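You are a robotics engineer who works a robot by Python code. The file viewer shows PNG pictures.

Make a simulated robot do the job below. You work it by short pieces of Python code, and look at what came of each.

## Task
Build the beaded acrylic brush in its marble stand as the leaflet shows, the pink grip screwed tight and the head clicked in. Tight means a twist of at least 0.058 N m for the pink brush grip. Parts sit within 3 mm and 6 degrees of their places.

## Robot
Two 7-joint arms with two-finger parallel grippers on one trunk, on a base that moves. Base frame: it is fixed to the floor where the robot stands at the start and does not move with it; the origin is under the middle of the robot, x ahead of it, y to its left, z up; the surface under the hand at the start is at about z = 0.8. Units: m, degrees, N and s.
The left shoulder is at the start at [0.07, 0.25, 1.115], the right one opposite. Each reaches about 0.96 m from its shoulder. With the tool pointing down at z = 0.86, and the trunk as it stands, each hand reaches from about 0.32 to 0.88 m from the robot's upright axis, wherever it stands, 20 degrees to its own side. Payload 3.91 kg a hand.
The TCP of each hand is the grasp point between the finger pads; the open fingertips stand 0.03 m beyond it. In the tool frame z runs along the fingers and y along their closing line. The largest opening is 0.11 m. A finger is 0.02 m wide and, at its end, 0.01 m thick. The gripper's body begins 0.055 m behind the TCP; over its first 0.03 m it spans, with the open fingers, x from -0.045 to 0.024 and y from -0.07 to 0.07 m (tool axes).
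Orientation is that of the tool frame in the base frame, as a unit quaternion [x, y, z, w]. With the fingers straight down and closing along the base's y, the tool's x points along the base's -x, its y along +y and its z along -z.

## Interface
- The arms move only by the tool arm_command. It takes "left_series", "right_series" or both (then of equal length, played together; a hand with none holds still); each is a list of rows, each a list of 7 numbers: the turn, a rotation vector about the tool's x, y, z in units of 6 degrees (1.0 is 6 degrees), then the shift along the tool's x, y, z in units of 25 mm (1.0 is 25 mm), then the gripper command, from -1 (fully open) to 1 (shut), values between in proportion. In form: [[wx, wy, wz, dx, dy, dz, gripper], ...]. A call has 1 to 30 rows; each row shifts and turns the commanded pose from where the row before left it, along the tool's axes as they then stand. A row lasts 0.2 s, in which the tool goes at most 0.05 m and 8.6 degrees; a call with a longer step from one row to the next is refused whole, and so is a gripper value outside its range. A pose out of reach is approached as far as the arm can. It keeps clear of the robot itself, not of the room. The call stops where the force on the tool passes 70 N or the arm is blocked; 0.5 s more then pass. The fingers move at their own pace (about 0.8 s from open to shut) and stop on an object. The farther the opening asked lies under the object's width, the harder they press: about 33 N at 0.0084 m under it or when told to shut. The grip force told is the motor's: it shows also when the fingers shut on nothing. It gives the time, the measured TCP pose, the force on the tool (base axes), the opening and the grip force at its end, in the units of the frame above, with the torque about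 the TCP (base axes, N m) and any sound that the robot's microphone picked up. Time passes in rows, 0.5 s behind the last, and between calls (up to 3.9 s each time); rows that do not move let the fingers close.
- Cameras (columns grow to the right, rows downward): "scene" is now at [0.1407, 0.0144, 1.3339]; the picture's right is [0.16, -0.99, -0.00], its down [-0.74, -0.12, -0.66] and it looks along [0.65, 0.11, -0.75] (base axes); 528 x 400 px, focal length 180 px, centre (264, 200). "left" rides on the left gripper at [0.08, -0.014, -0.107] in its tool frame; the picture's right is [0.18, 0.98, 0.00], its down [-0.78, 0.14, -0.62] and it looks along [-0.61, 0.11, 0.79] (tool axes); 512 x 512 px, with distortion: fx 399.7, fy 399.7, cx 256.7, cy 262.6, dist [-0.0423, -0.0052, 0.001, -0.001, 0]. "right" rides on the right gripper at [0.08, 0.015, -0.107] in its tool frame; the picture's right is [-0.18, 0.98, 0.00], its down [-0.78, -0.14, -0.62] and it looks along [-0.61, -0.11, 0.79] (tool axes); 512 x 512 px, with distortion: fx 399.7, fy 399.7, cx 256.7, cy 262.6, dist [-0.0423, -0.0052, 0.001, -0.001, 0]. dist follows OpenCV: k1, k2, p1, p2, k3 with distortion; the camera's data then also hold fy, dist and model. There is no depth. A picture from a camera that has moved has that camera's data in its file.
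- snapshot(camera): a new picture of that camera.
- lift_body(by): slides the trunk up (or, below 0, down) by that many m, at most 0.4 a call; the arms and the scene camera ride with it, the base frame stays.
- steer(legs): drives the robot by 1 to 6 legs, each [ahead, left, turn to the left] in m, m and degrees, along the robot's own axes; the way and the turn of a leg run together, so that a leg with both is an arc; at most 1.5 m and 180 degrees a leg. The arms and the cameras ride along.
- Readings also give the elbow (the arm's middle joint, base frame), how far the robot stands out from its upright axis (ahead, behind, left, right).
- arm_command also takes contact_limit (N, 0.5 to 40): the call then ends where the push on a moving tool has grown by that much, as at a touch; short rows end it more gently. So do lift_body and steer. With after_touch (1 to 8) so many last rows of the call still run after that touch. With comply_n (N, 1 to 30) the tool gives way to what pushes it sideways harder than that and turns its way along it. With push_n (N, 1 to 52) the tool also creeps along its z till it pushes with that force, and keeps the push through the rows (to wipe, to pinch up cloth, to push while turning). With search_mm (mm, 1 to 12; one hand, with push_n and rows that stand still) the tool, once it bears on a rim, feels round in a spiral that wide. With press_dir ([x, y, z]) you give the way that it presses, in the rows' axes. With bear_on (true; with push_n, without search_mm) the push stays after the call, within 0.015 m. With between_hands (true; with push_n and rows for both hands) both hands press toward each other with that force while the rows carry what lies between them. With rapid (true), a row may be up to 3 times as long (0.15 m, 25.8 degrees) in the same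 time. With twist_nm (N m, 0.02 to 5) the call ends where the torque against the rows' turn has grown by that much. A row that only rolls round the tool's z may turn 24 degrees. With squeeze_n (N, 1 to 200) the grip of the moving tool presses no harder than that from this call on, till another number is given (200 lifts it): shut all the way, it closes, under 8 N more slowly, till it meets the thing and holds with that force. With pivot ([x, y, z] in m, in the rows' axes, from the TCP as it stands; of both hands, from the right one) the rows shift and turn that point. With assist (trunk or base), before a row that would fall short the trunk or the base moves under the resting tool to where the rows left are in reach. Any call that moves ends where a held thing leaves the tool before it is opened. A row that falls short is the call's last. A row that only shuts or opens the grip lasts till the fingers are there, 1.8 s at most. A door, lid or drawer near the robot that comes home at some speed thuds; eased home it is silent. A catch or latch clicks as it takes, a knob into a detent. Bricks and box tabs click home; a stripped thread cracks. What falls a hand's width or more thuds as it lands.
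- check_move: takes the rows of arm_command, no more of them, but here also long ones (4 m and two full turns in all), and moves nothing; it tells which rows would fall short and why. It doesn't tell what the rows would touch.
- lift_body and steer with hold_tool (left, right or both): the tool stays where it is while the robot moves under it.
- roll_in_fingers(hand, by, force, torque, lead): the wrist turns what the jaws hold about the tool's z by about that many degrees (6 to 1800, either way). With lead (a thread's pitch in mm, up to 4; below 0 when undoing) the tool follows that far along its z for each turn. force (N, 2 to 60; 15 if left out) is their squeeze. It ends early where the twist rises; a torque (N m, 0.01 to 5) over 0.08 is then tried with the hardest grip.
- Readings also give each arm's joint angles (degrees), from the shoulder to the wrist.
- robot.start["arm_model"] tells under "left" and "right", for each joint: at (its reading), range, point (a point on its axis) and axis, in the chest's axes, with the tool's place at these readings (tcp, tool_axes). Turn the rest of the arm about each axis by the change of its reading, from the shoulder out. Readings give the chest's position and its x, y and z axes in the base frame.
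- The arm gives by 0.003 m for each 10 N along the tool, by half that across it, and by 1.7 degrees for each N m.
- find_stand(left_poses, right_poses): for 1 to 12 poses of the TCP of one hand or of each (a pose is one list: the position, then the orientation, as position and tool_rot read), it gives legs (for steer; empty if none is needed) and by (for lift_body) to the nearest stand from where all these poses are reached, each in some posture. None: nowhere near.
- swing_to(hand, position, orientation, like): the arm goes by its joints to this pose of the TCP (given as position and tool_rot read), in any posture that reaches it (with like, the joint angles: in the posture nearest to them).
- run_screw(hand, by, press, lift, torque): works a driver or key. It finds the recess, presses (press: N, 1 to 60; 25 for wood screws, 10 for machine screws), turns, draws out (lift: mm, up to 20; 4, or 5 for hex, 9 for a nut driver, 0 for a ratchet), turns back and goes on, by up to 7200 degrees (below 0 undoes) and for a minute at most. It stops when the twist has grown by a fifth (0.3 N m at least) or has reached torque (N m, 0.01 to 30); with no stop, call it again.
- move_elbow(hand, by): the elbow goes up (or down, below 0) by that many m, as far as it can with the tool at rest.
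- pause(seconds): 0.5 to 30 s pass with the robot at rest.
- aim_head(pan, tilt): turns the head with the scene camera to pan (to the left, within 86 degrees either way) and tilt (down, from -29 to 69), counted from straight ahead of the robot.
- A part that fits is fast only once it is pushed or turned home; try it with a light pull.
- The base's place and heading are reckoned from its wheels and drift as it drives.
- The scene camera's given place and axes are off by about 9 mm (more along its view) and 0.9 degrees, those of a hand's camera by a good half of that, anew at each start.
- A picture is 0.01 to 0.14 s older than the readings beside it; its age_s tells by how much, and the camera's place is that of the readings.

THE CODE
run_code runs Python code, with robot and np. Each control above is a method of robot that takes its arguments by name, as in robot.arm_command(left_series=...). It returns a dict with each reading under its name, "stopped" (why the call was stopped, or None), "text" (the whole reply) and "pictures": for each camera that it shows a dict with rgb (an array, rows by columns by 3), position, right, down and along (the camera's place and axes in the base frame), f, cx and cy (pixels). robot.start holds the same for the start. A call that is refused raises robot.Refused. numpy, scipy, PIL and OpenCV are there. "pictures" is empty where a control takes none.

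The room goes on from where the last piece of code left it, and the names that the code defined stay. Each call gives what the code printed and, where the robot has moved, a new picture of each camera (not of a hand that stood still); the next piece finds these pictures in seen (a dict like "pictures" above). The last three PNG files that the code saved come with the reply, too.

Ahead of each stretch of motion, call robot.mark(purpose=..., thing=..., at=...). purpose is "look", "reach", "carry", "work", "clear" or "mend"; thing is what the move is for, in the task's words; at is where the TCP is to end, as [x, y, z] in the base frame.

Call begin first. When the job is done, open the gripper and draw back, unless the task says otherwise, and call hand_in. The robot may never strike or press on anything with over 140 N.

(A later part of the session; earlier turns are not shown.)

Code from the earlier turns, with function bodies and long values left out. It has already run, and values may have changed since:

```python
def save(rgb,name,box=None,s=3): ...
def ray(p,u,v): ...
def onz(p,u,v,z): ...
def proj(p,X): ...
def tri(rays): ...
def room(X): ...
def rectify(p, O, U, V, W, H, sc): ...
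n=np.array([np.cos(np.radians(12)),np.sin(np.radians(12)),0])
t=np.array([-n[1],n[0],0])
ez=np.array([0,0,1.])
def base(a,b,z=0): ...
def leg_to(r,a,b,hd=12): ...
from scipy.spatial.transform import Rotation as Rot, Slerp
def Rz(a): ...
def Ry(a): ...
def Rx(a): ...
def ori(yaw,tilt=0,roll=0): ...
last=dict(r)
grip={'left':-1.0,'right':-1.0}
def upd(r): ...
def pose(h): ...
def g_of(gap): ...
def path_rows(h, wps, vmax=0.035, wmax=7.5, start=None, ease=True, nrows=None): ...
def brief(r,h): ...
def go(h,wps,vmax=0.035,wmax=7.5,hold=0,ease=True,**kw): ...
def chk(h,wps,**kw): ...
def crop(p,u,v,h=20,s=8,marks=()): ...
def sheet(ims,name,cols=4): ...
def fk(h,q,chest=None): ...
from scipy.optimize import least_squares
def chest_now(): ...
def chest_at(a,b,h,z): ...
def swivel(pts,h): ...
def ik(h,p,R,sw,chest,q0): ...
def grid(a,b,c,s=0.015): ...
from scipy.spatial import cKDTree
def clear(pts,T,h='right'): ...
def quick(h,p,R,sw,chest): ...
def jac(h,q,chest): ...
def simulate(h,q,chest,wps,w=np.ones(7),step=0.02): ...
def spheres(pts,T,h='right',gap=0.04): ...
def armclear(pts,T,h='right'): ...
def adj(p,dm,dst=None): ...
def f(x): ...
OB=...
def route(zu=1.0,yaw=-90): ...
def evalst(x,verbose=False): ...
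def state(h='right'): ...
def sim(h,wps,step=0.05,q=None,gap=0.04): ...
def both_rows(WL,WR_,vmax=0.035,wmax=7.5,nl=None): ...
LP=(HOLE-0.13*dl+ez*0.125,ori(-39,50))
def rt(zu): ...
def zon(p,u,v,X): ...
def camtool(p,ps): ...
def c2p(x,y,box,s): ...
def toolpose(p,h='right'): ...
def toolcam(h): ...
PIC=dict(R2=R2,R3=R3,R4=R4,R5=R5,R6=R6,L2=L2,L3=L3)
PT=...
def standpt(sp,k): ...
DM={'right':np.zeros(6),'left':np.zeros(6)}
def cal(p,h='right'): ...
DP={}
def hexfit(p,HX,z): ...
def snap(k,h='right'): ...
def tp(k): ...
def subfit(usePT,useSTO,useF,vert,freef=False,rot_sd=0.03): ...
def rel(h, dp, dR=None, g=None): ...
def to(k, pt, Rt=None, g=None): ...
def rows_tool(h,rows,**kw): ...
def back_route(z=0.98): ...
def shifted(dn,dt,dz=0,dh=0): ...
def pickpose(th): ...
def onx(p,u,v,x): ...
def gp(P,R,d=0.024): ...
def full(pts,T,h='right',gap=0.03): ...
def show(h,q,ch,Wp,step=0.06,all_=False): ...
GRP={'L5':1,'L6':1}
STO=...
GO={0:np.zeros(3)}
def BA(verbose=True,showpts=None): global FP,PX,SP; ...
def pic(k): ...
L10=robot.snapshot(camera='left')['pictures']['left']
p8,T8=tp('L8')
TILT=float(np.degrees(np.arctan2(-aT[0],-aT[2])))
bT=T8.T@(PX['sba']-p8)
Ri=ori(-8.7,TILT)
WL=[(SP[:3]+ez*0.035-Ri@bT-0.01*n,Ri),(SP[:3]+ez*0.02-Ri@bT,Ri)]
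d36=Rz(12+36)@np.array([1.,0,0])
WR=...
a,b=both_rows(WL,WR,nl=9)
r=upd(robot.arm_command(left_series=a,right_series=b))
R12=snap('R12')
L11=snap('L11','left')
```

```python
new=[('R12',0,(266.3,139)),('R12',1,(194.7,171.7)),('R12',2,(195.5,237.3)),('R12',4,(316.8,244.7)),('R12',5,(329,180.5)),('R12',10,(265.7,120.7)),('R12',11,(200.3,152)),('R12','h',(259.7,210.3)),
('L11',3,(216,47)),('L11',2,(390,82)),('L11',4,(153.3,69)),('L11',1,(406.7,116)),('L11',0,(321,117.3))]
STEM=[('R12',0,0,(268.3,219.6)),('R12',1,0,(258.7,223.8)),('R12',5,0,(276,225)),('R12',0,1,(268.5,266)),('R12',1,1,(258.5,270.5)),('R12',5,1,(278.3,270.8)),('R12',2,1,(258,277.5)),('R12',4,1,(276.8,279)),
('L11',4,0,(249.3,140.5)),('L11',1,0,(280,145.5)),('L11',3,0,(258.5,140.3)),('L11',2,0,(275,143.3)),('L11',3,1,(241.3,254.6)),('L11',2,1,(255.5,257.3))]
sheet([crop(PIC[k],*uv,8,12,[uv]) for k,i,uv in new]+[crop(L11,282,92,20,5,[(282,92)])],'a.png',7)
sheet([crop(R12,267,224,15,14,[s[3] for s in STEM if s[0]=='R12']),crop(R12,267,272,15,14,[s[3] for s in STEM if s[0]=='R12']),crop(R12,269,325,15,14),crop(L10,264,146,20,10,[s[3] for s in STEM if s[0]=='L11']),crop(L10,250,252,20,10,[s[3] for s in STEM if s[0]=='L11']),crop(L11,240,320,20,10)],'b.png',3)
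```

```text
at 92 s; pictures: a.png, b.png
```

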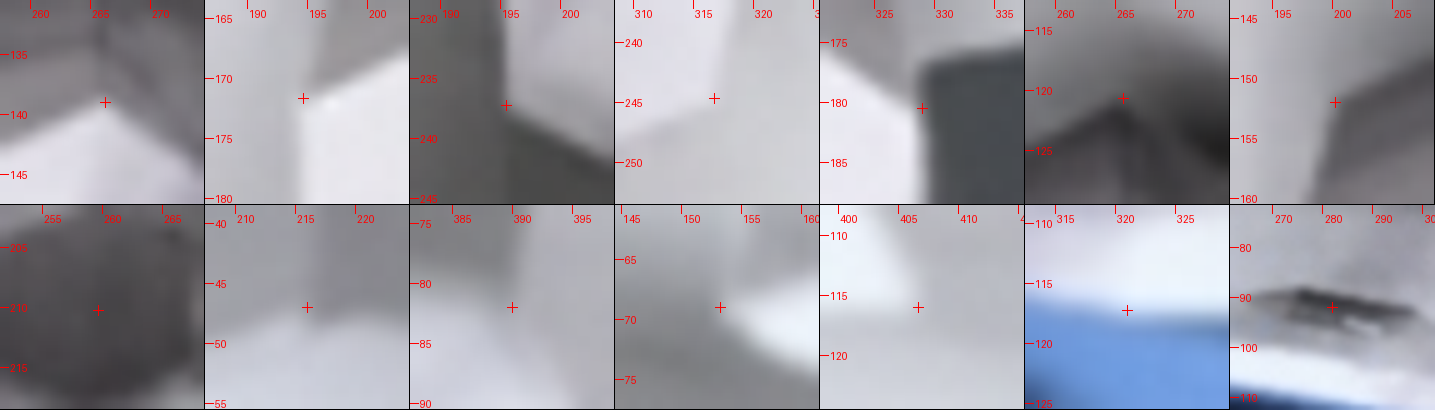

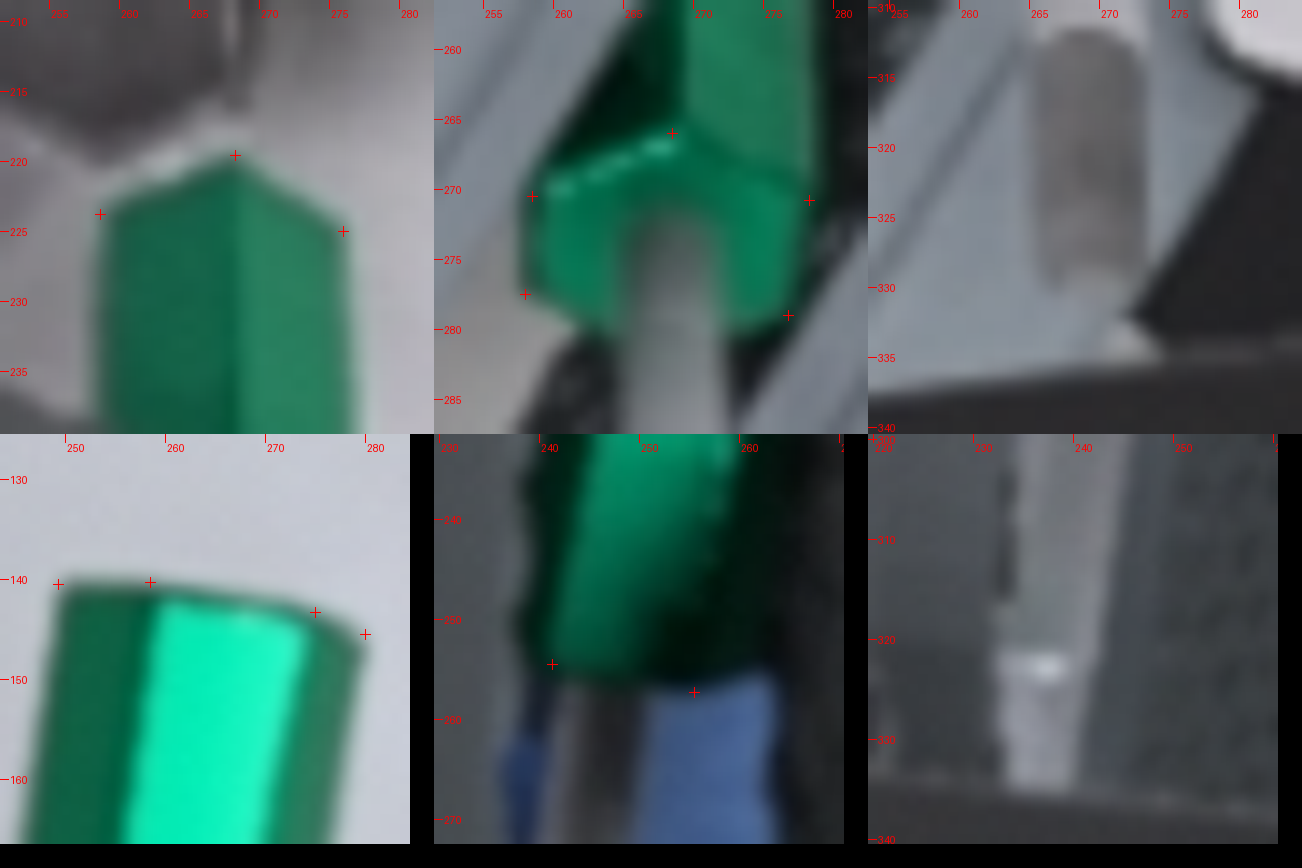

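```python
STO+=new+[('L11','h',(282,92.3))]
BA(showpts=['baseback'])
def stemfit(obs,P):
    def pt(x,k,top):
        Rr=Rot.from_rotvec(x[3:5]@np.array([n,t])).as_matrix();a=np.radians(12+x[5]+60*k)
        return x[:3]+Rr@np.array([x[6]*np.cos(a),x[6]*np.sin(a),x[7]*top])
    def f(x): return np.r_[np.concatenate([(proj(P[k],pt(x,i,top))[0]-uv)/0.5 for k,i,top,uv in obs]),(x[6]-0.00577)/0.0002,(x[7]-0.0468)/0.0005]
    s=least_squares(f,np.r_[SP[:3]+0.02*ez,0,0,21,0.0058,0.047],x_scale='jac');x=s.x;sd=np.sqrt(np.diag(np.linalg.inv(s.jac.T@s.jac)))
    print('foot-hole mm',room(x[:3]-SP[:3])*1000,'lean about n,t',np.degrees(x[3:5]),'hex',x[5],x[6:],'sd',sd[:3]*1000,np.degrees(sd[3:5]),sd[5],'rms',np.sqrt(np.mean(s.fun**2))*.5)
    return x
xs=stemfit(STEM,{k:pic(k) for k in('R12','L11')})
pL,TL_=tp('L11');print('foot in tool',TL_.T@(xs[:3]-pL),bT)
print(hexfit(pic('R12'),[(260,200.5),(269.7,206),(269,215.5),(258.7,220.3),(249.7,215.5),(250.7,205.3)],SP[2]))
```

```text
cost 166 dof 209 offsets {0: array([0., 0., 0.]), 1: array([ 0.0014, -0.0005,  0.0036]), 2: array([ 0.0057, -0.0052, -0.0018])}
right [ 2.2 -0.7  2.9] [ 0.01 -0.11 -0.1 ] sd [0.4 0.5 0.5] [0.13 0.12 0.08]
left [  2.6  -2.1 -12.7] [-0.13 -0.29  0.3 ] sd [0.3 0.4 0.6] [0.1  0.11 0.08]
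stand [0.4752 0.1589 0.831 ] [ 0.0496 21.3676  0.0314] sd [0.4629 0.3851 0.4332] finger [0.0008 0.0097 0.0302]
rms 0.3516718993613023 [(('L2', 4), array([-0.7,  1.2])), (('L2', 0), array([ 0.3, -0.9])), (('L3', 'h'), array([-0.2,  1. ])), (('R12', 5), array([0.6, 1.1])), (('L11', 'h'), array([1.9, 0.1])), (('shole', 'R5'), array([-0.3, -1.3]))]
baseback [ 0.6553 -0.0159  0.8006] [0.6 0.6 0.7]
foot-hole mm [ 0.9395 -4.389  19.4735] lean about n,t [ 0.4388 -0.8739] hex 18.19086094397603 [0.006  0.0451] sd [0.2155 0.0966 0.091 ] [0.1668 0.3396] 0.8360343671512207 rms 0.6985379799973214
foot in tool [ 0.0317 -0.0002  0.0369] [0.0302 0.001  0.0387]
(array([0.4751, 0.1587, 0.831 ]), np.float64(0.0075332859409582625), np.float64(23.591218808410073))
at 92 s; pictures: none, as the robot has not moved
```

```python
dR=Rz(2.5)@Rot.from_rotvec(-0.8*xs[3:5]@np.array([n,t])).as_matrix()
footT=TL_.T@(xs[:3]-pL);Rn=dR@TL_
r=go('left',[to('L11',SP[:3]+ez*0.003-Rn@footT,Rn)],vmax=0.008)
R13=snap('R13');L12=snap('L12','left');GRP['R13']=2;GRP['L12']=2
sheet([crop(R13,260,215,30,10),crop(L12,264,140,60,5)],'a.png')
```

```text
left stopped: None | room [0.4544 0.1681 0.8808] | zaxis [ 0.8945 -0.1026 -0.4351] yaxis [ 0.1102  0.9939 -0.0078] | F [-0.6, 0.1, -0.3] M [-0.01, -0.02, 0.0] gap 0.0112 gf 21.7 
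  joints [38.5, 31.7, -62.8, 91.1, 59.6, -22.2, -12.7] elbow [-0.0881  0.1797  1.0053]
   left joints allow a turn about the tool's z of [330.0, -230.0]
at 93 s; pictures: scene, left, a.png
```

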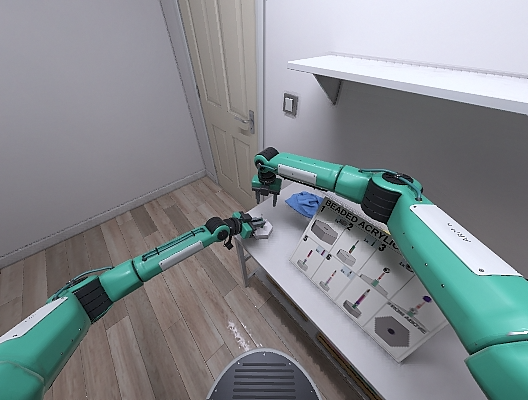

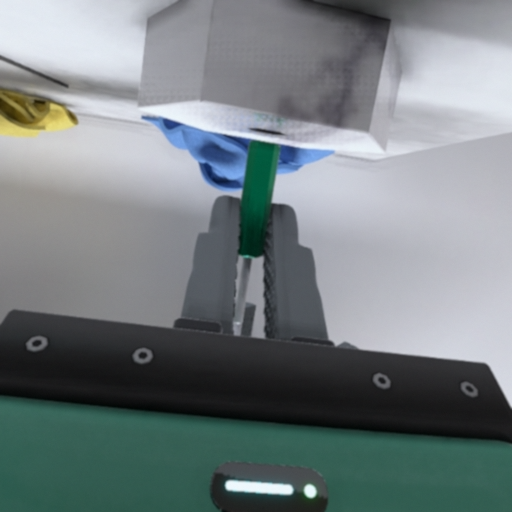

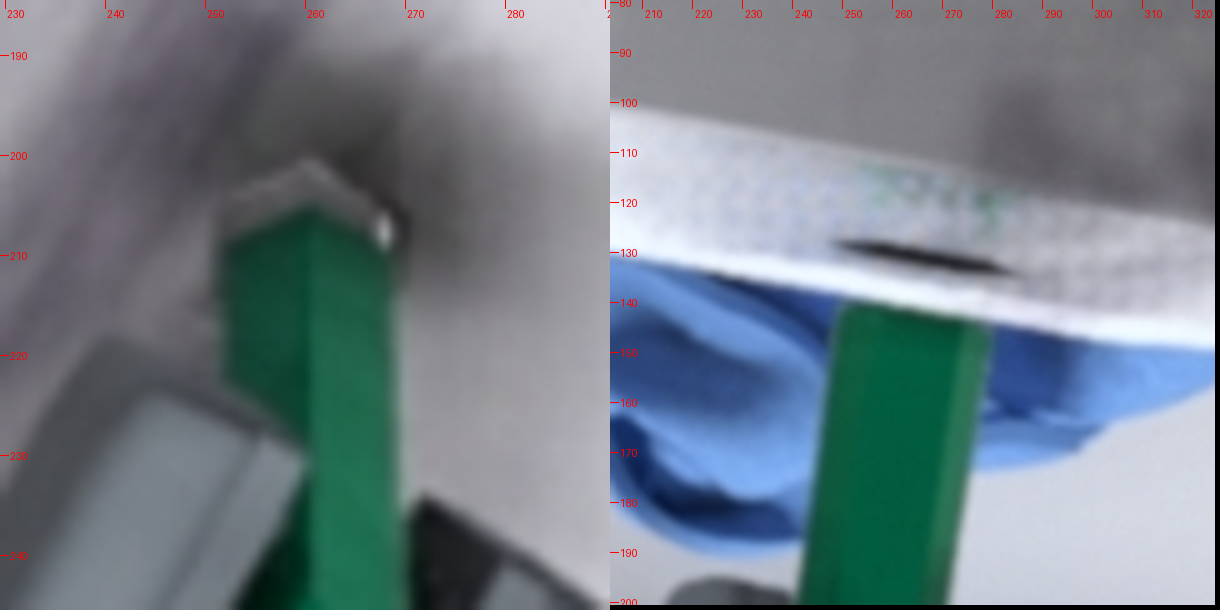

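```python
r=go('left',[rel('left',-ez*0.0255)],vmax=0.004,contact_limit=5,hold=2,ease=False)
R14=robot.snapshot(camera='right')['pictures']['right'];L13=robot.snapshot(camera='left')['pictures']['left']
print(room(toolpose(L13,'left')[0]-toolpose(L12,'left')[0])*1000)
sheet([crop(R14,260,225,40,7),crop(L13,255,210,70,4)],'a.png')
```

```text
left stopped: stopped in row 3 (left hand): the force on the tool changed by as much as was asked; the commanded pose now lies on the row's line, as far along as the tool got | room [0.4523 0.1678 0.874 ] | zaxis [ 0.894  -0.1003 -0.4367] yaxis [ 0.1068  0.9942 -0.0099] | F [-1.8, -0.4, -0.6] M [-0.04, 0.05, -0.02] gap 0.0112 gf 21.8 
  joints [38.4, 31.6, -63.3, 90.4, 60.4, -21.6, -13.5] elbow [-0.0868  0.1771  1.0052]
   left joints allow a turn about the tool's z of [330.0, -230.0]
   stopped in row 3 (left hand) the force on the tool changed by as much as was asked; the commanded pose now lies on the row's line, as far along as the tool got
[ 0.2527 -0.2623 -6.202 ]
at 94 s; pictures: scene, left, a.png
```

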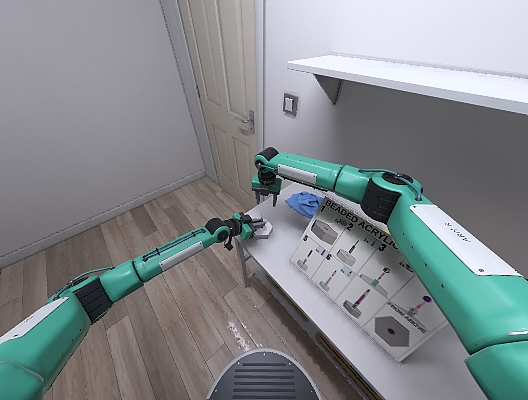

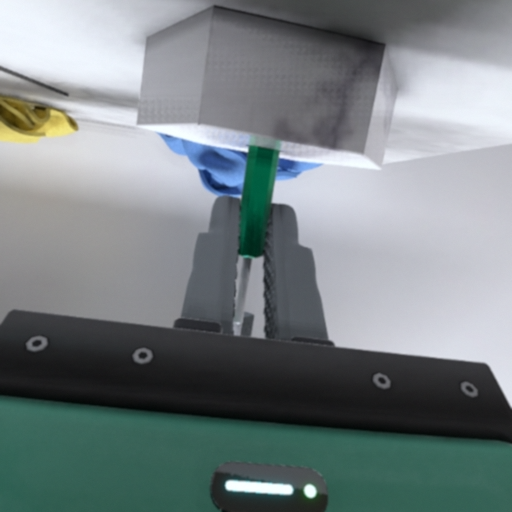

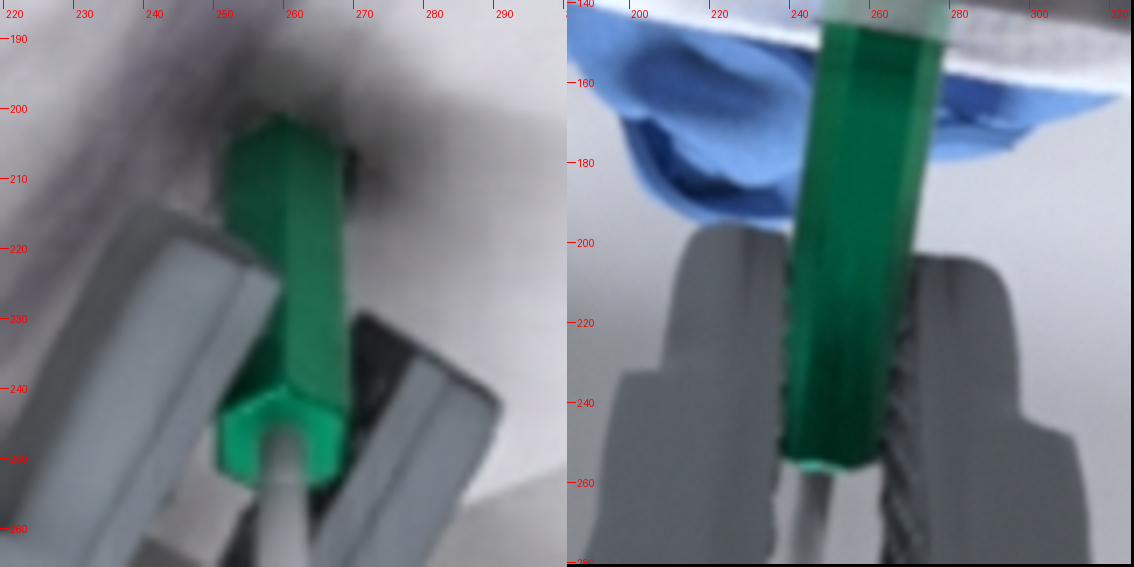

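```python
pr_=adj(R14,DM['right']+DP['R12'],GO[2])
print(proj(pr_,standpt(SP,0)),proj(pr_,standpt(SP,1)))
for z in(0.8735,0.8746,0.876): print(room(onz(pr_,259.7,247.4,z)-SP[:3])*1000)
sheet([crop(R14,266,139,8,12,[(266.3,139)]),crop(R14,195,172,8,12,[(194.7,171.7)]),crop(R14,260,247,14,12,[(259.7,247.4)]),crop(R14,260,208,14,12)],'a.png')
r=upd(robot.pause(seconds=0.5));brief(r,'left')
```

```text
[[266.1038 138.3583]] [[194.4725 171.4868]]
[ 0.0718 -0.1561 42.46  ]
[ 0.7884  0.192  43.56  ]
[ 1.7004  0.6349 44.96  ]
left stopped: None | room [0.4523 0.1678 0.8742] | zaxis [ 0.894  -0.1003 -0.4367] yaxis [ 0.1068  0.9942 -0.0099] | F [-0.7, -0.8, 0.2] M [-0.06, 0.07, -0.03] gap 0.0112 gf 21.7 
  joints [38.4, 31.6, -63.3, 90.4, 60.4, -21.6, -13.5] elbow [-0.0868  0.1771  1.0052]
   left_mean force [-1.4, -0.96, -1.05]
   right_mean force [-0.05, 0.16, 0.1]
at 95 s; pictures: scene, a.png
```

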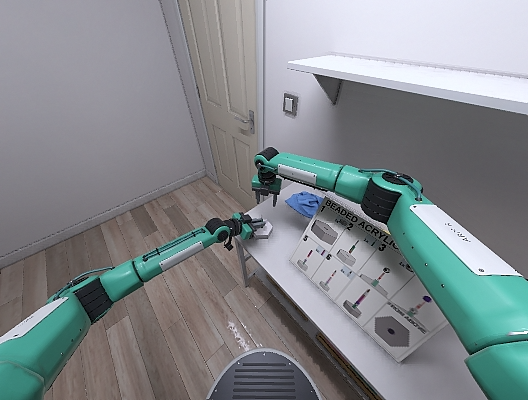

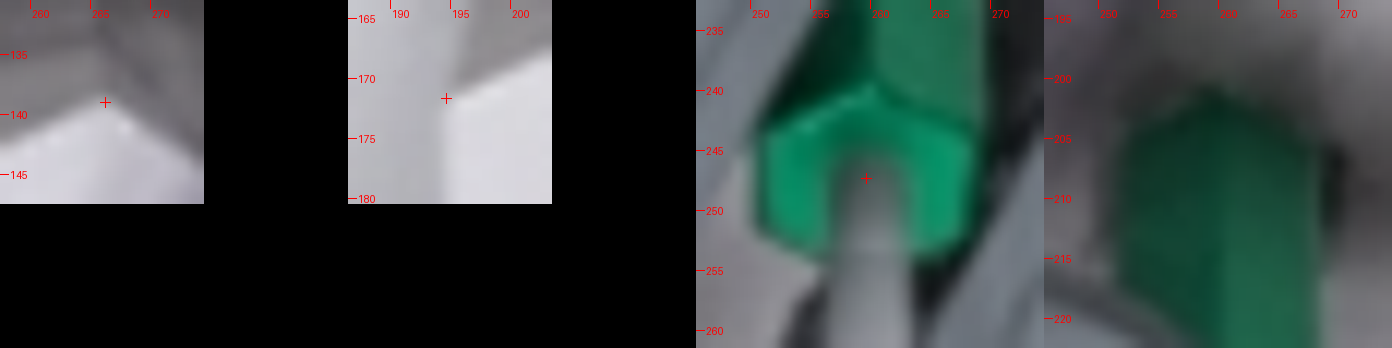

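```python
dsh=np.array([-0.82,-0.57,0])*0.0004
r=go('left',[rel('left',dsh-ez*0.001),rel('left',dsh-ez*0.0195)],vmax=0.002,contact_limit=9,hold=2,ease=False)
R15=robot.snapshot(camera='right')['pictures']['right'];L14=robot.snapshot(camera='left')['pictures']['left']
print(room(toolpose(L14,'left')[0]-toolpose(L12,'left')[0])*1000)
sheet([crop(R15,260,225,40,7),crop(L14,255,210,70,4)],'a.png')
```

```text
left stopped: None | room [0.4525 0.1669 0.8569] | zaxis [ 0.8949 -0.0988 -0.4351] yaxis [ 0.1058  0.9944 -0.0082] | F [-0.2, 1.3, -0.1] M [0.03, -0.02, 0.03] gap 0.0112 gf 21.1 
  joints [38.0, 31.2, -64.6, 88.3, 62.1, -19.2, -15.9] elbow [-0.0868  0.1748  1.0025]
   left_mean force [0.77, 0.86, -0.35]
   right_mean force [-0.16, 0.12, 0.04]
   left joints allow a turn about the tool's z of [330.0, -230.0]
[ -1.0103  -0.5888 -22.7935]
at 97 s; pictures: scene, left, a.png
```

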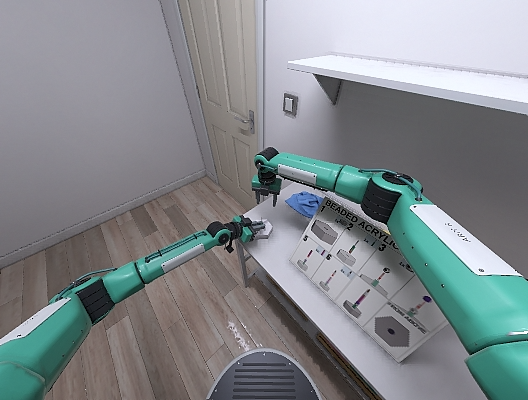

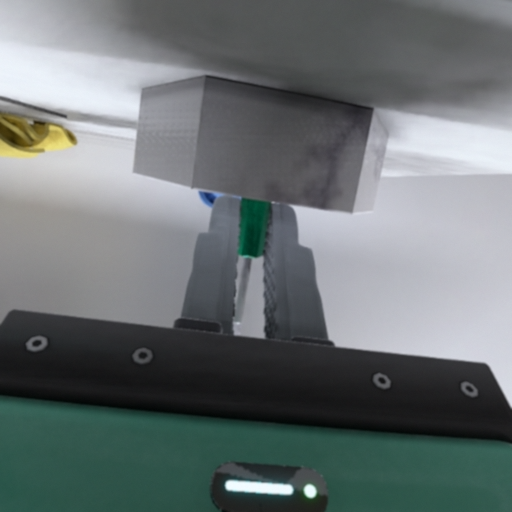

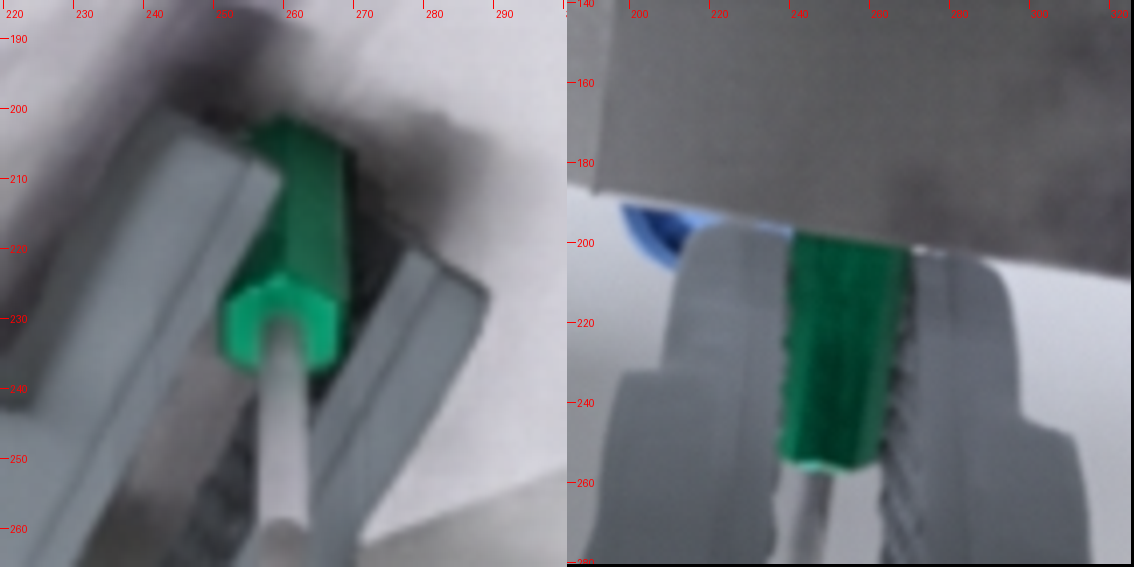

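```python
r=go('left',[rel('left',-ez*0.003)],vmax=0.001,contact_limit=4,hold=2,ease=False)
R16=robot.snapshot(camera='right')['pictures']['right'];L15=robot.snapshot(camera='left')['pictures']['left']
print(room(toolpose(L15,'left')[0]-toolpose(L12,'left')[0])*1000)
robot.mark(purpose="clear",thing="green stem",at=list(LP[0]))
r=rows_tool('left',[[0,0,0,0,0,0,g_of(0.03)]])
R17=robot.snapshot(camera='right')['pictures']['right'];L16=robot.snapshot(camera='left')['pictures']['left']
sheet([crop(R16,260,235,50,5),crop(R17,260,235,50,5),crop(L15,255,250,62,4),crop(L16,255,250,62,4)],'a.png',2)
```

```text
left stopped: None | room [0.4518 0.1678 0.8533] | zaxis [ 0.8962 -0.0983 -0.4325] yaxis [ 0.1064  0.9943 -0.0056] | F [-1.4, -0.1, 2.5] M [0.01, -0.05, -0.04] gap 0.0112 gf 21.6 
  joints [38.2, 31.1, -65.1, 87.8, 63.1, -18.6, -16.8] elbow [-0.0885  0.1766  1.003 ]
   left_mean force [-1.11, -0.27, 2.51]
   right_mean force [0.0, 0.01, 0.16]
   left joints allow a turn about the tool's z of [330.0, -230.0]
[  0.5874  -0.1007 -25.3896]
left stopped: None | room [0.4511 0.1682 0.8541] | zaxis [ 0.897  -0.0985 -0.431 ] yaxis [ 0.1064  0.9943 -0.0057] | F [0.1, 0.1, 4.0] M [0.02, -0.1, -0.02] gap 0.0302 gf 0.1 
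  joints [38.3, 31.1, -65.2, 87.7, 63.3, -18.3, -17.0] elbow [-0.0873  0.175   1.0015]
   left_mean force [-0.01, -0.74, 3.24]
   right_mean force [-0.1, 0.08, -0.03]
   left joints allow a turn about the tool's z of [330.0, -230.0]
at 99 s; pictures: scene, left, a.png
```

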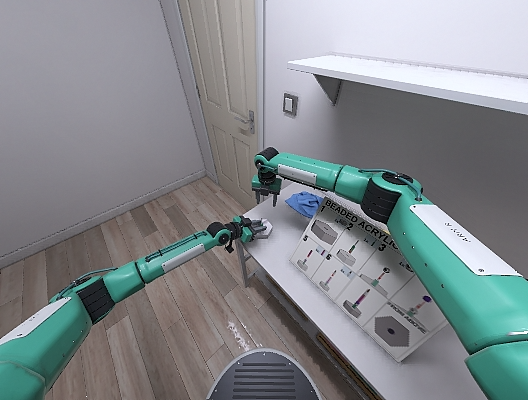

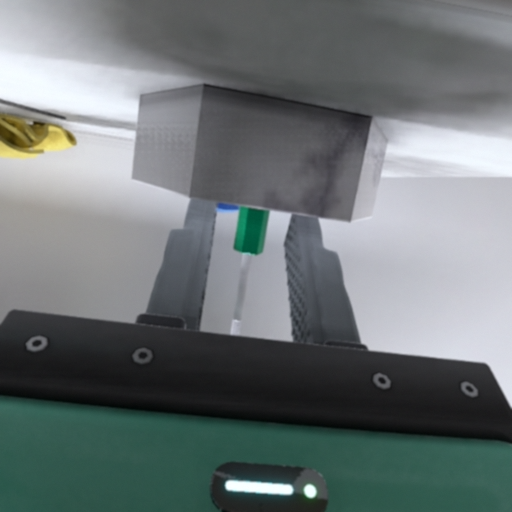

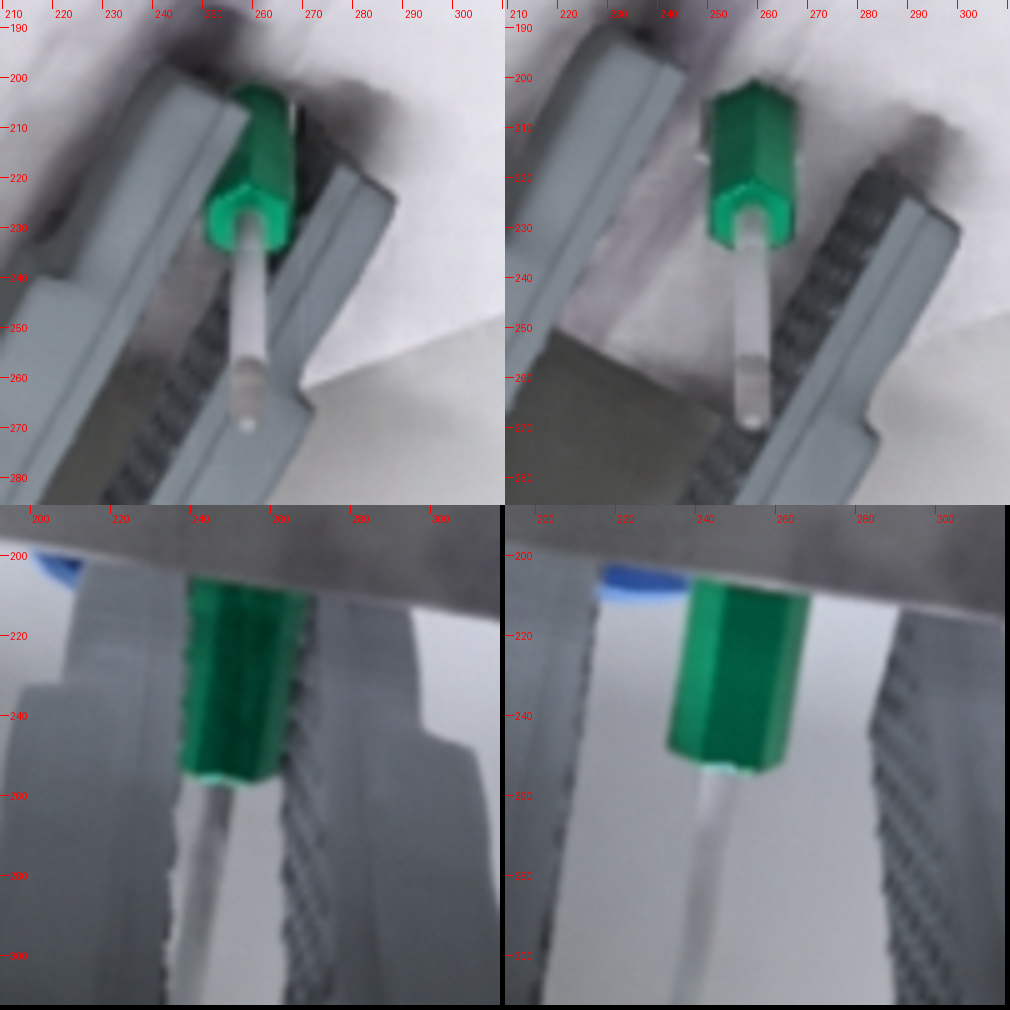

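```python
def W2O(p):
    g=GO[2];return Rot.from_rotvec([0,0,-g[2]]).as_matrix()@(np.array(p)-[g[0],g[1],0])
off=room(W2O(base(0.65,-0.2,1))-base(0.65,-0.2,1));print(off)
for k in OB: OB[k]=OB[k]+off
TR={k:cKDTree(v) for k,v in OB.items()};ALL=cKDTree(np.concatenate([v for k,v in OB.items() if k not in('wall','table')]))
for k in('silver','purple','grip','c1','blk1'):print(k,room(PX[k]))
SO=W2O(SP[:3]);dl=Rz(12-38.6)@np.array([1.,0,0])
LP=(SO-0.125*dl+ez*0.12,ori(-38.6,52),-1)
pl_,Rl_=pose('left')
WL=[(pl_+ez*0.006-0.004*n,Rl_),(pl_+ez*0.03-0.045*n,Rl_,g_of(0.05)),LP]
def to_board(z=0.98): return [(W2O(base(0.66,0.125,z+0.005)),ori(-105)),(W2O(base(0.732,0.07,z)),ori(-95)),(W2O(base(0.76,-0.03,z)),ori(-90)),(W2O(base(0.76,-0.2,z)),ori(-90))]
SB=W2O(PX['silver'])
WR=[(SO+0.09*d36+ez*0.15,ori(-135))]+to_board()+[(SB+ez*0.105+0.02*t,ori(-90)),(SB+ez*0.06,ori(-90),g_of(0.035))]
show('left',last['left_joint angles'],chest_now(),WL);q=show('right',last['right_joint angles'],chest_now(),WR+[(SB+ez*0.016,ori(-90))])
a,b=both_rows(WL,WR,nl=14);print(len(a),robot.check_move(left_series=a,right_series=b)['text'])
```

```text
[-0.0041  0.0075  0.    ]
silver [ 0.7477 -0.3313  0.8213]
purple [ 0.802  -0.4381  0.8195]
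grip [ 0.823  -0.3689  0.8661]
c1 [ 0.7087 -0.3144  0.805 ]
blk1 [ 0.7871 -0.2965  0.8227]
   [0.45 0.17 0.86] [ 38.  32. -65.  88.  64. -19. -17.] -26 [-0.09  0.18  1.  ] {'leaf': 144, 'shelf': 509, 'wall': 420, 'brk': 528, 'table': 36}
   [0.41 0.17 0.88] [ 36.  38. -63.  97.  61. -21. -12.] -24 [-0.13  0.18  1.01] {'leaf': 158, 'shelf': 510, 'wall': 461, 'brk': 532, 'table': 84}
   [0.37 0.24 0.95] [ 51.  39. -59.  82. 106. -61. -65.] -22 [-0.1   0.23  1.08] {'leaf': 169, 'shelf': 442, 'wall': 464, 'brk': 478, 'table': 94}
   [0.54 0.22 0.98] [ 82.   3. -90.  47. -96.  84.  49.] -3 [ 0.55 -0.15  1.21] {'leaf': 83, 'shelf': 138, 'wall': 258, 'brk': 194, 'table': 211}
   [0.66 0.13 0.99] [ 82.  19. -90.  57. -95.  83.  13.] -1 [ 0.62 -0.23  1.22] {'leaf': 73, 'shelf': 105, 'wall': 171, 'brk': 134, 'table': 223}
   [0.73 0.08 0.98] [ 82.  26. -91.  58. -94.  82.  -4.] 0 [ 0.65 -0.28  1.22] {'leaf': 75, 'shelf': 101, 'wall': 96, 'brk': 126, 'table': 222}
   [ 0.76 -0.02  0.98] [ 81.  42. -91.  74. -94.  82.  -9.] 2 [ 0.68 -0.38  1.23] {'leaf': 58, 'shelf': 91, 'wall': 67, 'brk': 154, 'table': 222}
   [ 0.76 -0.19  0.98] [ 80.  66. -93.  96. -95.  79. -10.] 5 [ 0.67 -0.55  1.24] {'leaf': 65, 'shelf': 77, 'wall': 67, 'brk': 195, 'table': 222}
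   [ 0.74 -0.3   0.93] [ 76.  79. -98. 105. -98.  70. -14.] 12 [ 0.64 -0.64  1.25] {'leaf': 35, 'shelf': 74, 'wall': 71, 'brk': 133, 'table': 168}
   [ 0.74 -0.32  0.88] [  74.   79. -102.  102. -100.   63.  -15.] 17 [ 0.64 -0.64  1.24] {'leaf': 35, 'shelf': 80, 'wall': 79, 'brk': 136, 'table': 123}
   [ 0.74 -0.32  0.84] [  71.   76. -106.   99. -101.   57.  -14.] 21 [ 0.65 -0.62  1.23] {'leaf': 35, 'shelf': 91, 'wall': 79, 'brk': 152, 'table': 79}
22 every row is in reach
at 99 s; pictures: scene
```

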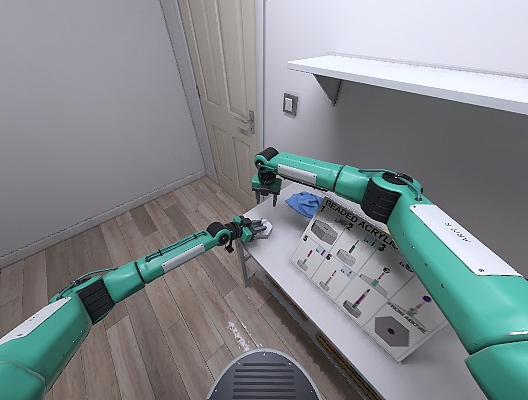

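```python
WR=[(base(0.56,0.175,0.98),ori(-130))]+to_board()+[(SB+ez*0.105+0.02*t,ori(-90)),(SB+ez*0.06,ori(-90),g_of(0.035))]
a,b=both_rows(WL,WR,nl=16)
robot.mark(purpose="reach",thing="silver bead",at=list(SB+ez*0.016))
r=upd(robot.arm_command(left_series=a,right_series=b));grip['right']=b[-1][6];grip['left']=-1;brief(r,'left');brief(r,'right');state('right')
R18=snap('R18');L17=snap('L17','left');GRP['R18']=2;GRP['L17']=2
pp=pic('R18')
crop(R18,280,190,130,4,[tuple(proj(pp,PX[k])[0]) for k in('silver','purple','c1','c2','c3','blk1','blk2','grip')]).save('a.png');crop(L17,255,130,100,5).save('b.png')
```

```text
left stopped: None | room [0.3724 0.243  0.9491] | zaxis [ 0.6148 -0.4916 -0.6167] yaxis [ 0.6243  0.7812 -0.0004] | F [-0.4, -0.1, 0.8] M [0.04, -0.01, 0.02] gap 0.1075 gf 0.0 
  joints [55.0, 41.1, -65.4, 82.9, 110.5, -57.8, -65.9] elbow [-0.1051  0.2407  1.0984]
   left joints allow a turn about the tool's z of [100.0, -260.0]
   right joints allow a turn about the tool's z of [180.0, -150.0]
right stopped: None | room [ 0.7458 -0.3213  0.88  ] | zaxis [-0.0013  0.0016 -1.    ] yaxis [ 1.      0.0059 -0.0013] | F [-0.5, 0.1, 0.0] M [-0.01, -0.01, 0.0] gap 0.0352 gf 0.0 
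  joints [72.0, 79.3, -100.0, 102.8, -100.2, 63.8, -15.2] elbow [ 0.6398 -0.6379  1.2395]
   left joints allow a turn about the tool's z of [100.0, -260.0]
   right joints allow a turn about the tool's z of [180.0, -150.0]
right swivel 16.5 elbow [ 0.6401 -0.6398  1.2371] {'leaf': 0.036, 'shelf': 0.085, 'wall': 0.079, 'brk': 0.137, 'lamp': 0.108, 'table': 0.052}
at 105 s; pictures: scene, right, left, a.png, b.png
```

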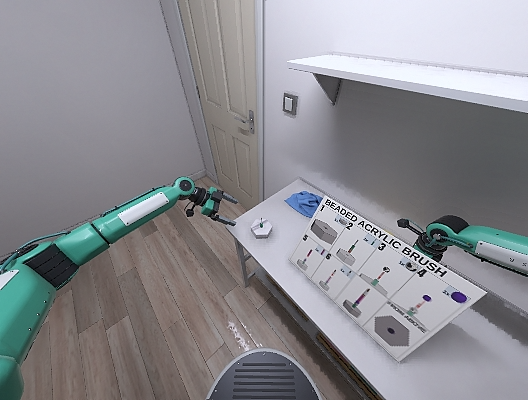

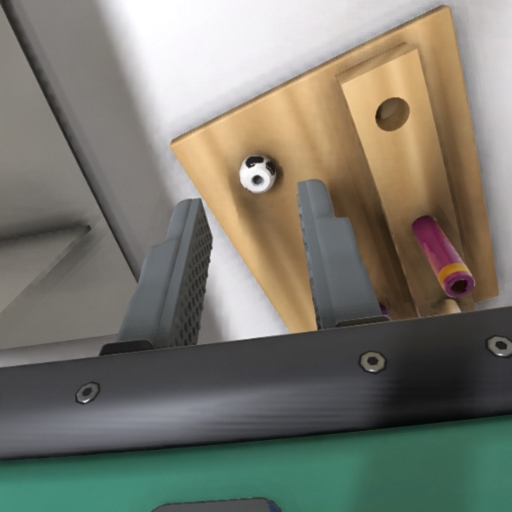

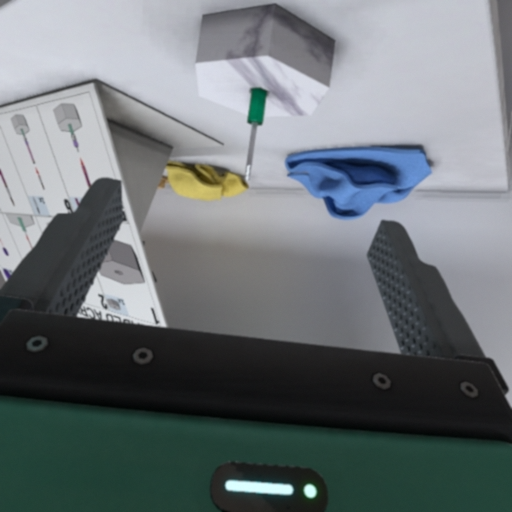

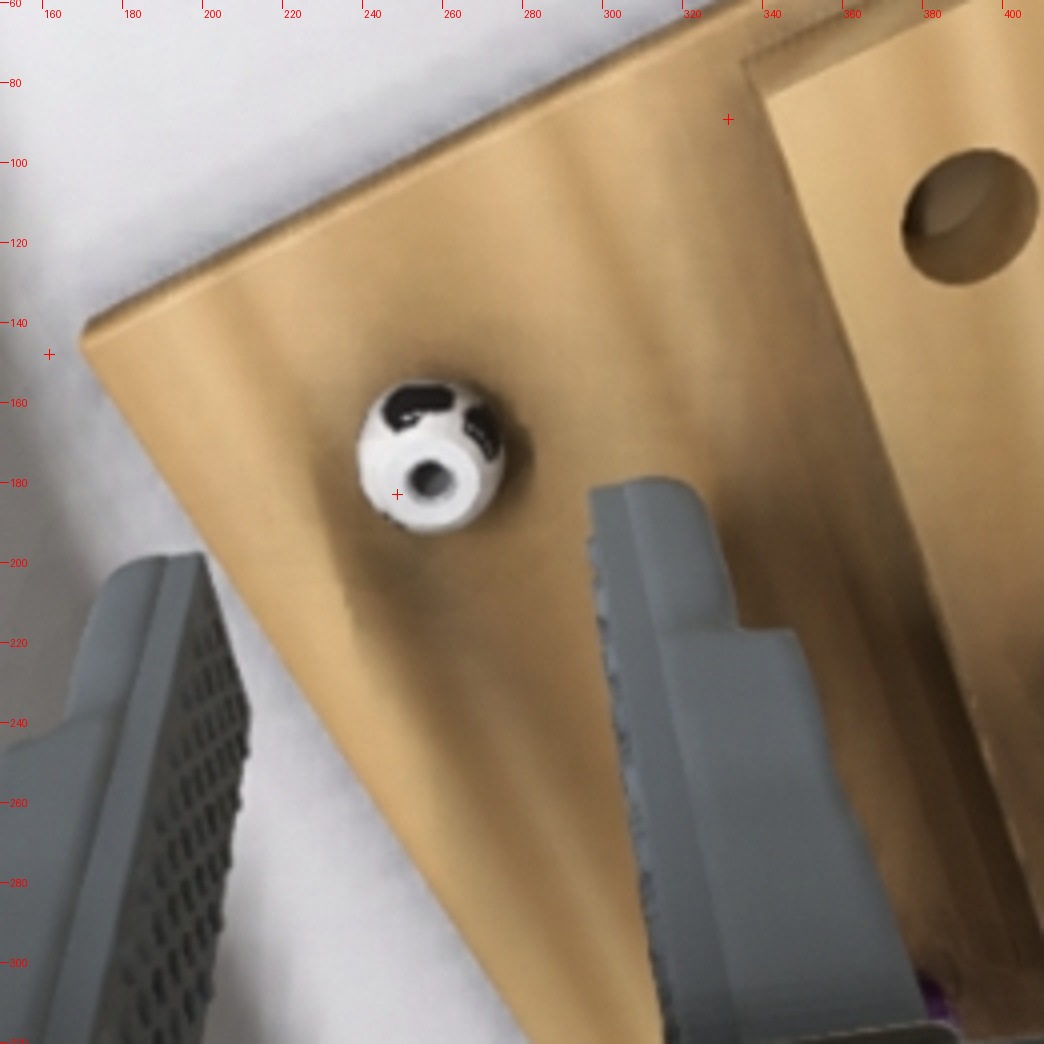

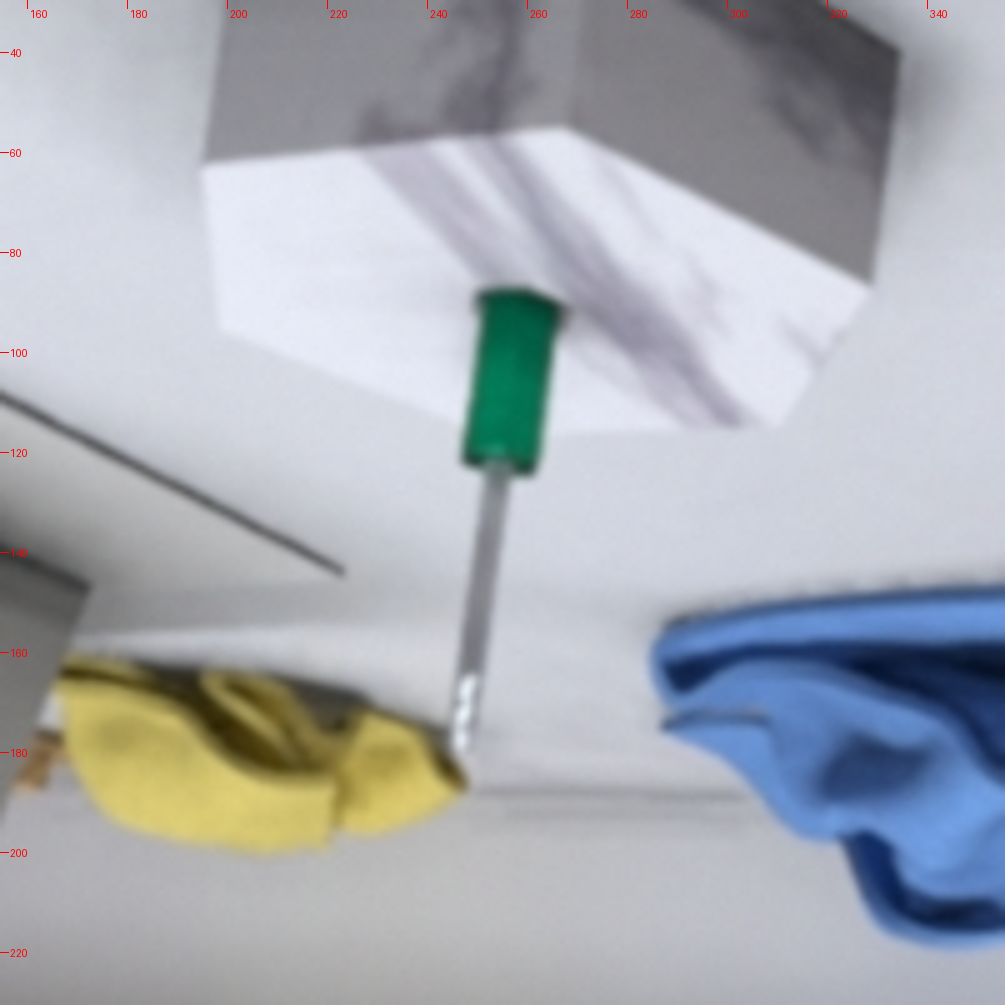

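```python
PT['silver']['R18']=(257.2,179.6);PT['c1']['R18']=(169.3,145);PT['blk1']['R18']=(340.3,83.6);PT['shole']['R18']=(392.2,113.5);PT['c2']['R18']=(450,7.5);PT['blk2']['R18']=(417.5,47);PT['grip']['R18']=(459,285.5)
STO+=[('L17',2,(267.8,54.6)),('L17',3,(194.9,62.3)),('L17',4,(198.3,95.3)),('L17',0,(310,115)),('L17',1,(329,87)),('L17',11,(334.7,39.5))]
PT['baseback']['L17']=(223.2,144.6)
PT['rodtip']=dict(R17=(258.9,269.3),L17=(246.4,180.3));PT['gtop']=dict(R17=(258.8,227.8),L17=(254.2,122.3));PIC['R17']=R17;GRP['R17']=2
STO+=[('R17',0,(266.3,138.6)),('R17',1,(194.7,171.6)),('R17',4,(316.8,244.7))]
sheet([crop(PIC[k],*uv,12,10,[uv]) for k,uv in[('R18',PT[x]['R18']) for x in('silver','c1','blk1','c2','blk2')]+[('R18',(459,285.5)),('R17',PT['rodtip']['R17']),('L17',PT['rodtip']['L17']),('R17',PT['gtop']['R17']),('L17',PT['gtop']['L17']),('R17',(266.3,138.6)),('R17',(316.8,244.7))]],'a.png',6)
BA(showpts=['silver','purple','grip','c1','blk1','rodtip','gtop'])
p18,T18=tp('R18');print(room(p18),T18.T@(PX['silver']-p18)*1000)
```

```text
cost 197 dof 245 offsets {0: array([0., 0., 0.]), 1: array([ 0.0014, -0.001 ,  0.0041]), 2: array([ 0.004 , -0.0034, -0.0065])}
right [ 2.3 -0.7  3. ] [ 0.01 -0.13 -0.13] sd [0.3 0.5 0.5] [0.12 0.11 0.08]
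left [  2.5  -2.2 -12.5] [-0.13 -0.28  0.33] sd [0.3 0.4 0.6] [0.1  0.1  0.07]
stand [0.4751 0.1589 0.8307] [ 0.0496 21.2453  0.0316] sd [0.4248 0.3635 0.3995] finger [0.0008 0.0097 0.0302]
rms 0.352723166025632 [(('L2', 4), array([-0.7,  1.1])), (('L3', 'h'), array([-0.2,  1. ])), (('R12', 5), array([0.6, 1. ])), (('L11', 'h'), array([1.9, 0.1])), (('shole', 'R5'), array([-0.3, -1.4]))]
silver [ 0.7481 -0.3312  0.8218] [0.5 1.1 1.8]
purple [ 0.8023 -0.4376  0.8199] [1.2 4.6 4.8]
c1 [ 0.7091 -0.3144  0.8052] [0.6 0.9 1.5]
blk1 [ 0.7872 -0.2962  0.8234] [0.4 0.7 1.5]
grip [ 0.8232 -0.3681  0.8671] [0.6 1.2 1.3]
rodtip [0.475  0.159  0.8935] [0.6 0.5 0.5]
gtop [0.4751 0.1592 0.8528] [0.5 0.5 0.5]
[ 0.7466 -0.3305  0.8806] [-0.7545  1.708  58.8681]
at 105 s; pictures: a.png
```

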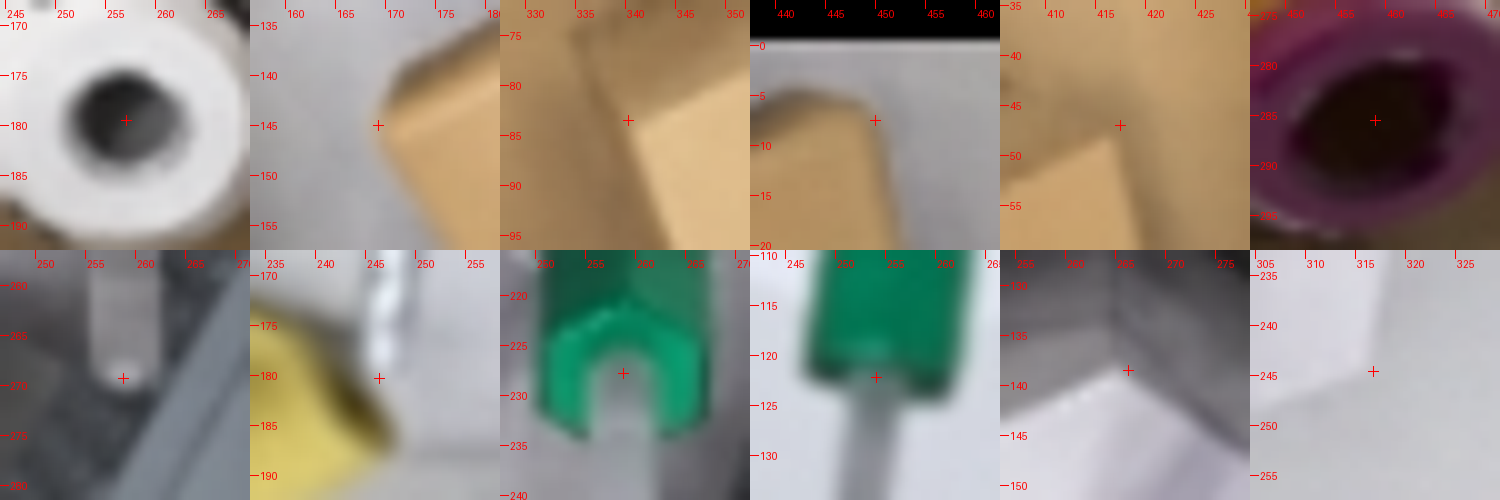

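```python
tgt=base(0.7481,-0.3316,0.8368)
w=to('R18',tgt,ori(-90))
r=go('right',[(w[0]+ez*0.012,w[1],g_of(0.028)),(w[0],w[1])],vmax=0.012,contact_limit=4,hold=2)
R19=snap('R19');GRP['R19']=2
pp=pic('R19');print(room(tp('R19')[0]))
crop(R19,250,210,60,8,[tuple(proj(pp,PX[k])[0]) for k in('silver',)]+[(*proj(adj(toolcam('right'),DM['right']),np.array([0,0,z]))[0],(0,0,255)) for z in(0.017,0.024,0.031)]).save('a.png')
```

```text
right stopped: stopped in row 7 (right hand): the force on the tool changed by as much as was asked; the commanded pose now lies on the row's line, as far along as the tool got | room [ 0.7473 -0.3246  0.8387] | zaxis [ 0.  0. -1.] yaxis [1.     0.0059 0.    ] | F [1.1, -1.0, 1.6] M [0.03, 0.0, -0.02] gap 0.0282 gf 0.1 
  joints [67.9, 76.7, -101.1, 99.2, -101.8, 58.7, -15.0] elbow [ 0.6447 -0.6237  1.2246]
   left_mean force [-0.36, 0.16, -0.74]
   right_mean force [0.34, -0.35, 2.96]
   right joints allow a turn about the tool's z of [180.0, -150.0]
   stopped in row 7 (right hand) the force on the tool changed by as much as was asked; the commanded pose now lies on the row's line, as far along as the tool got
[ 0.7474 -0.3335  0.8377]
at 108 s; pictures: scene, right, a.png
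```

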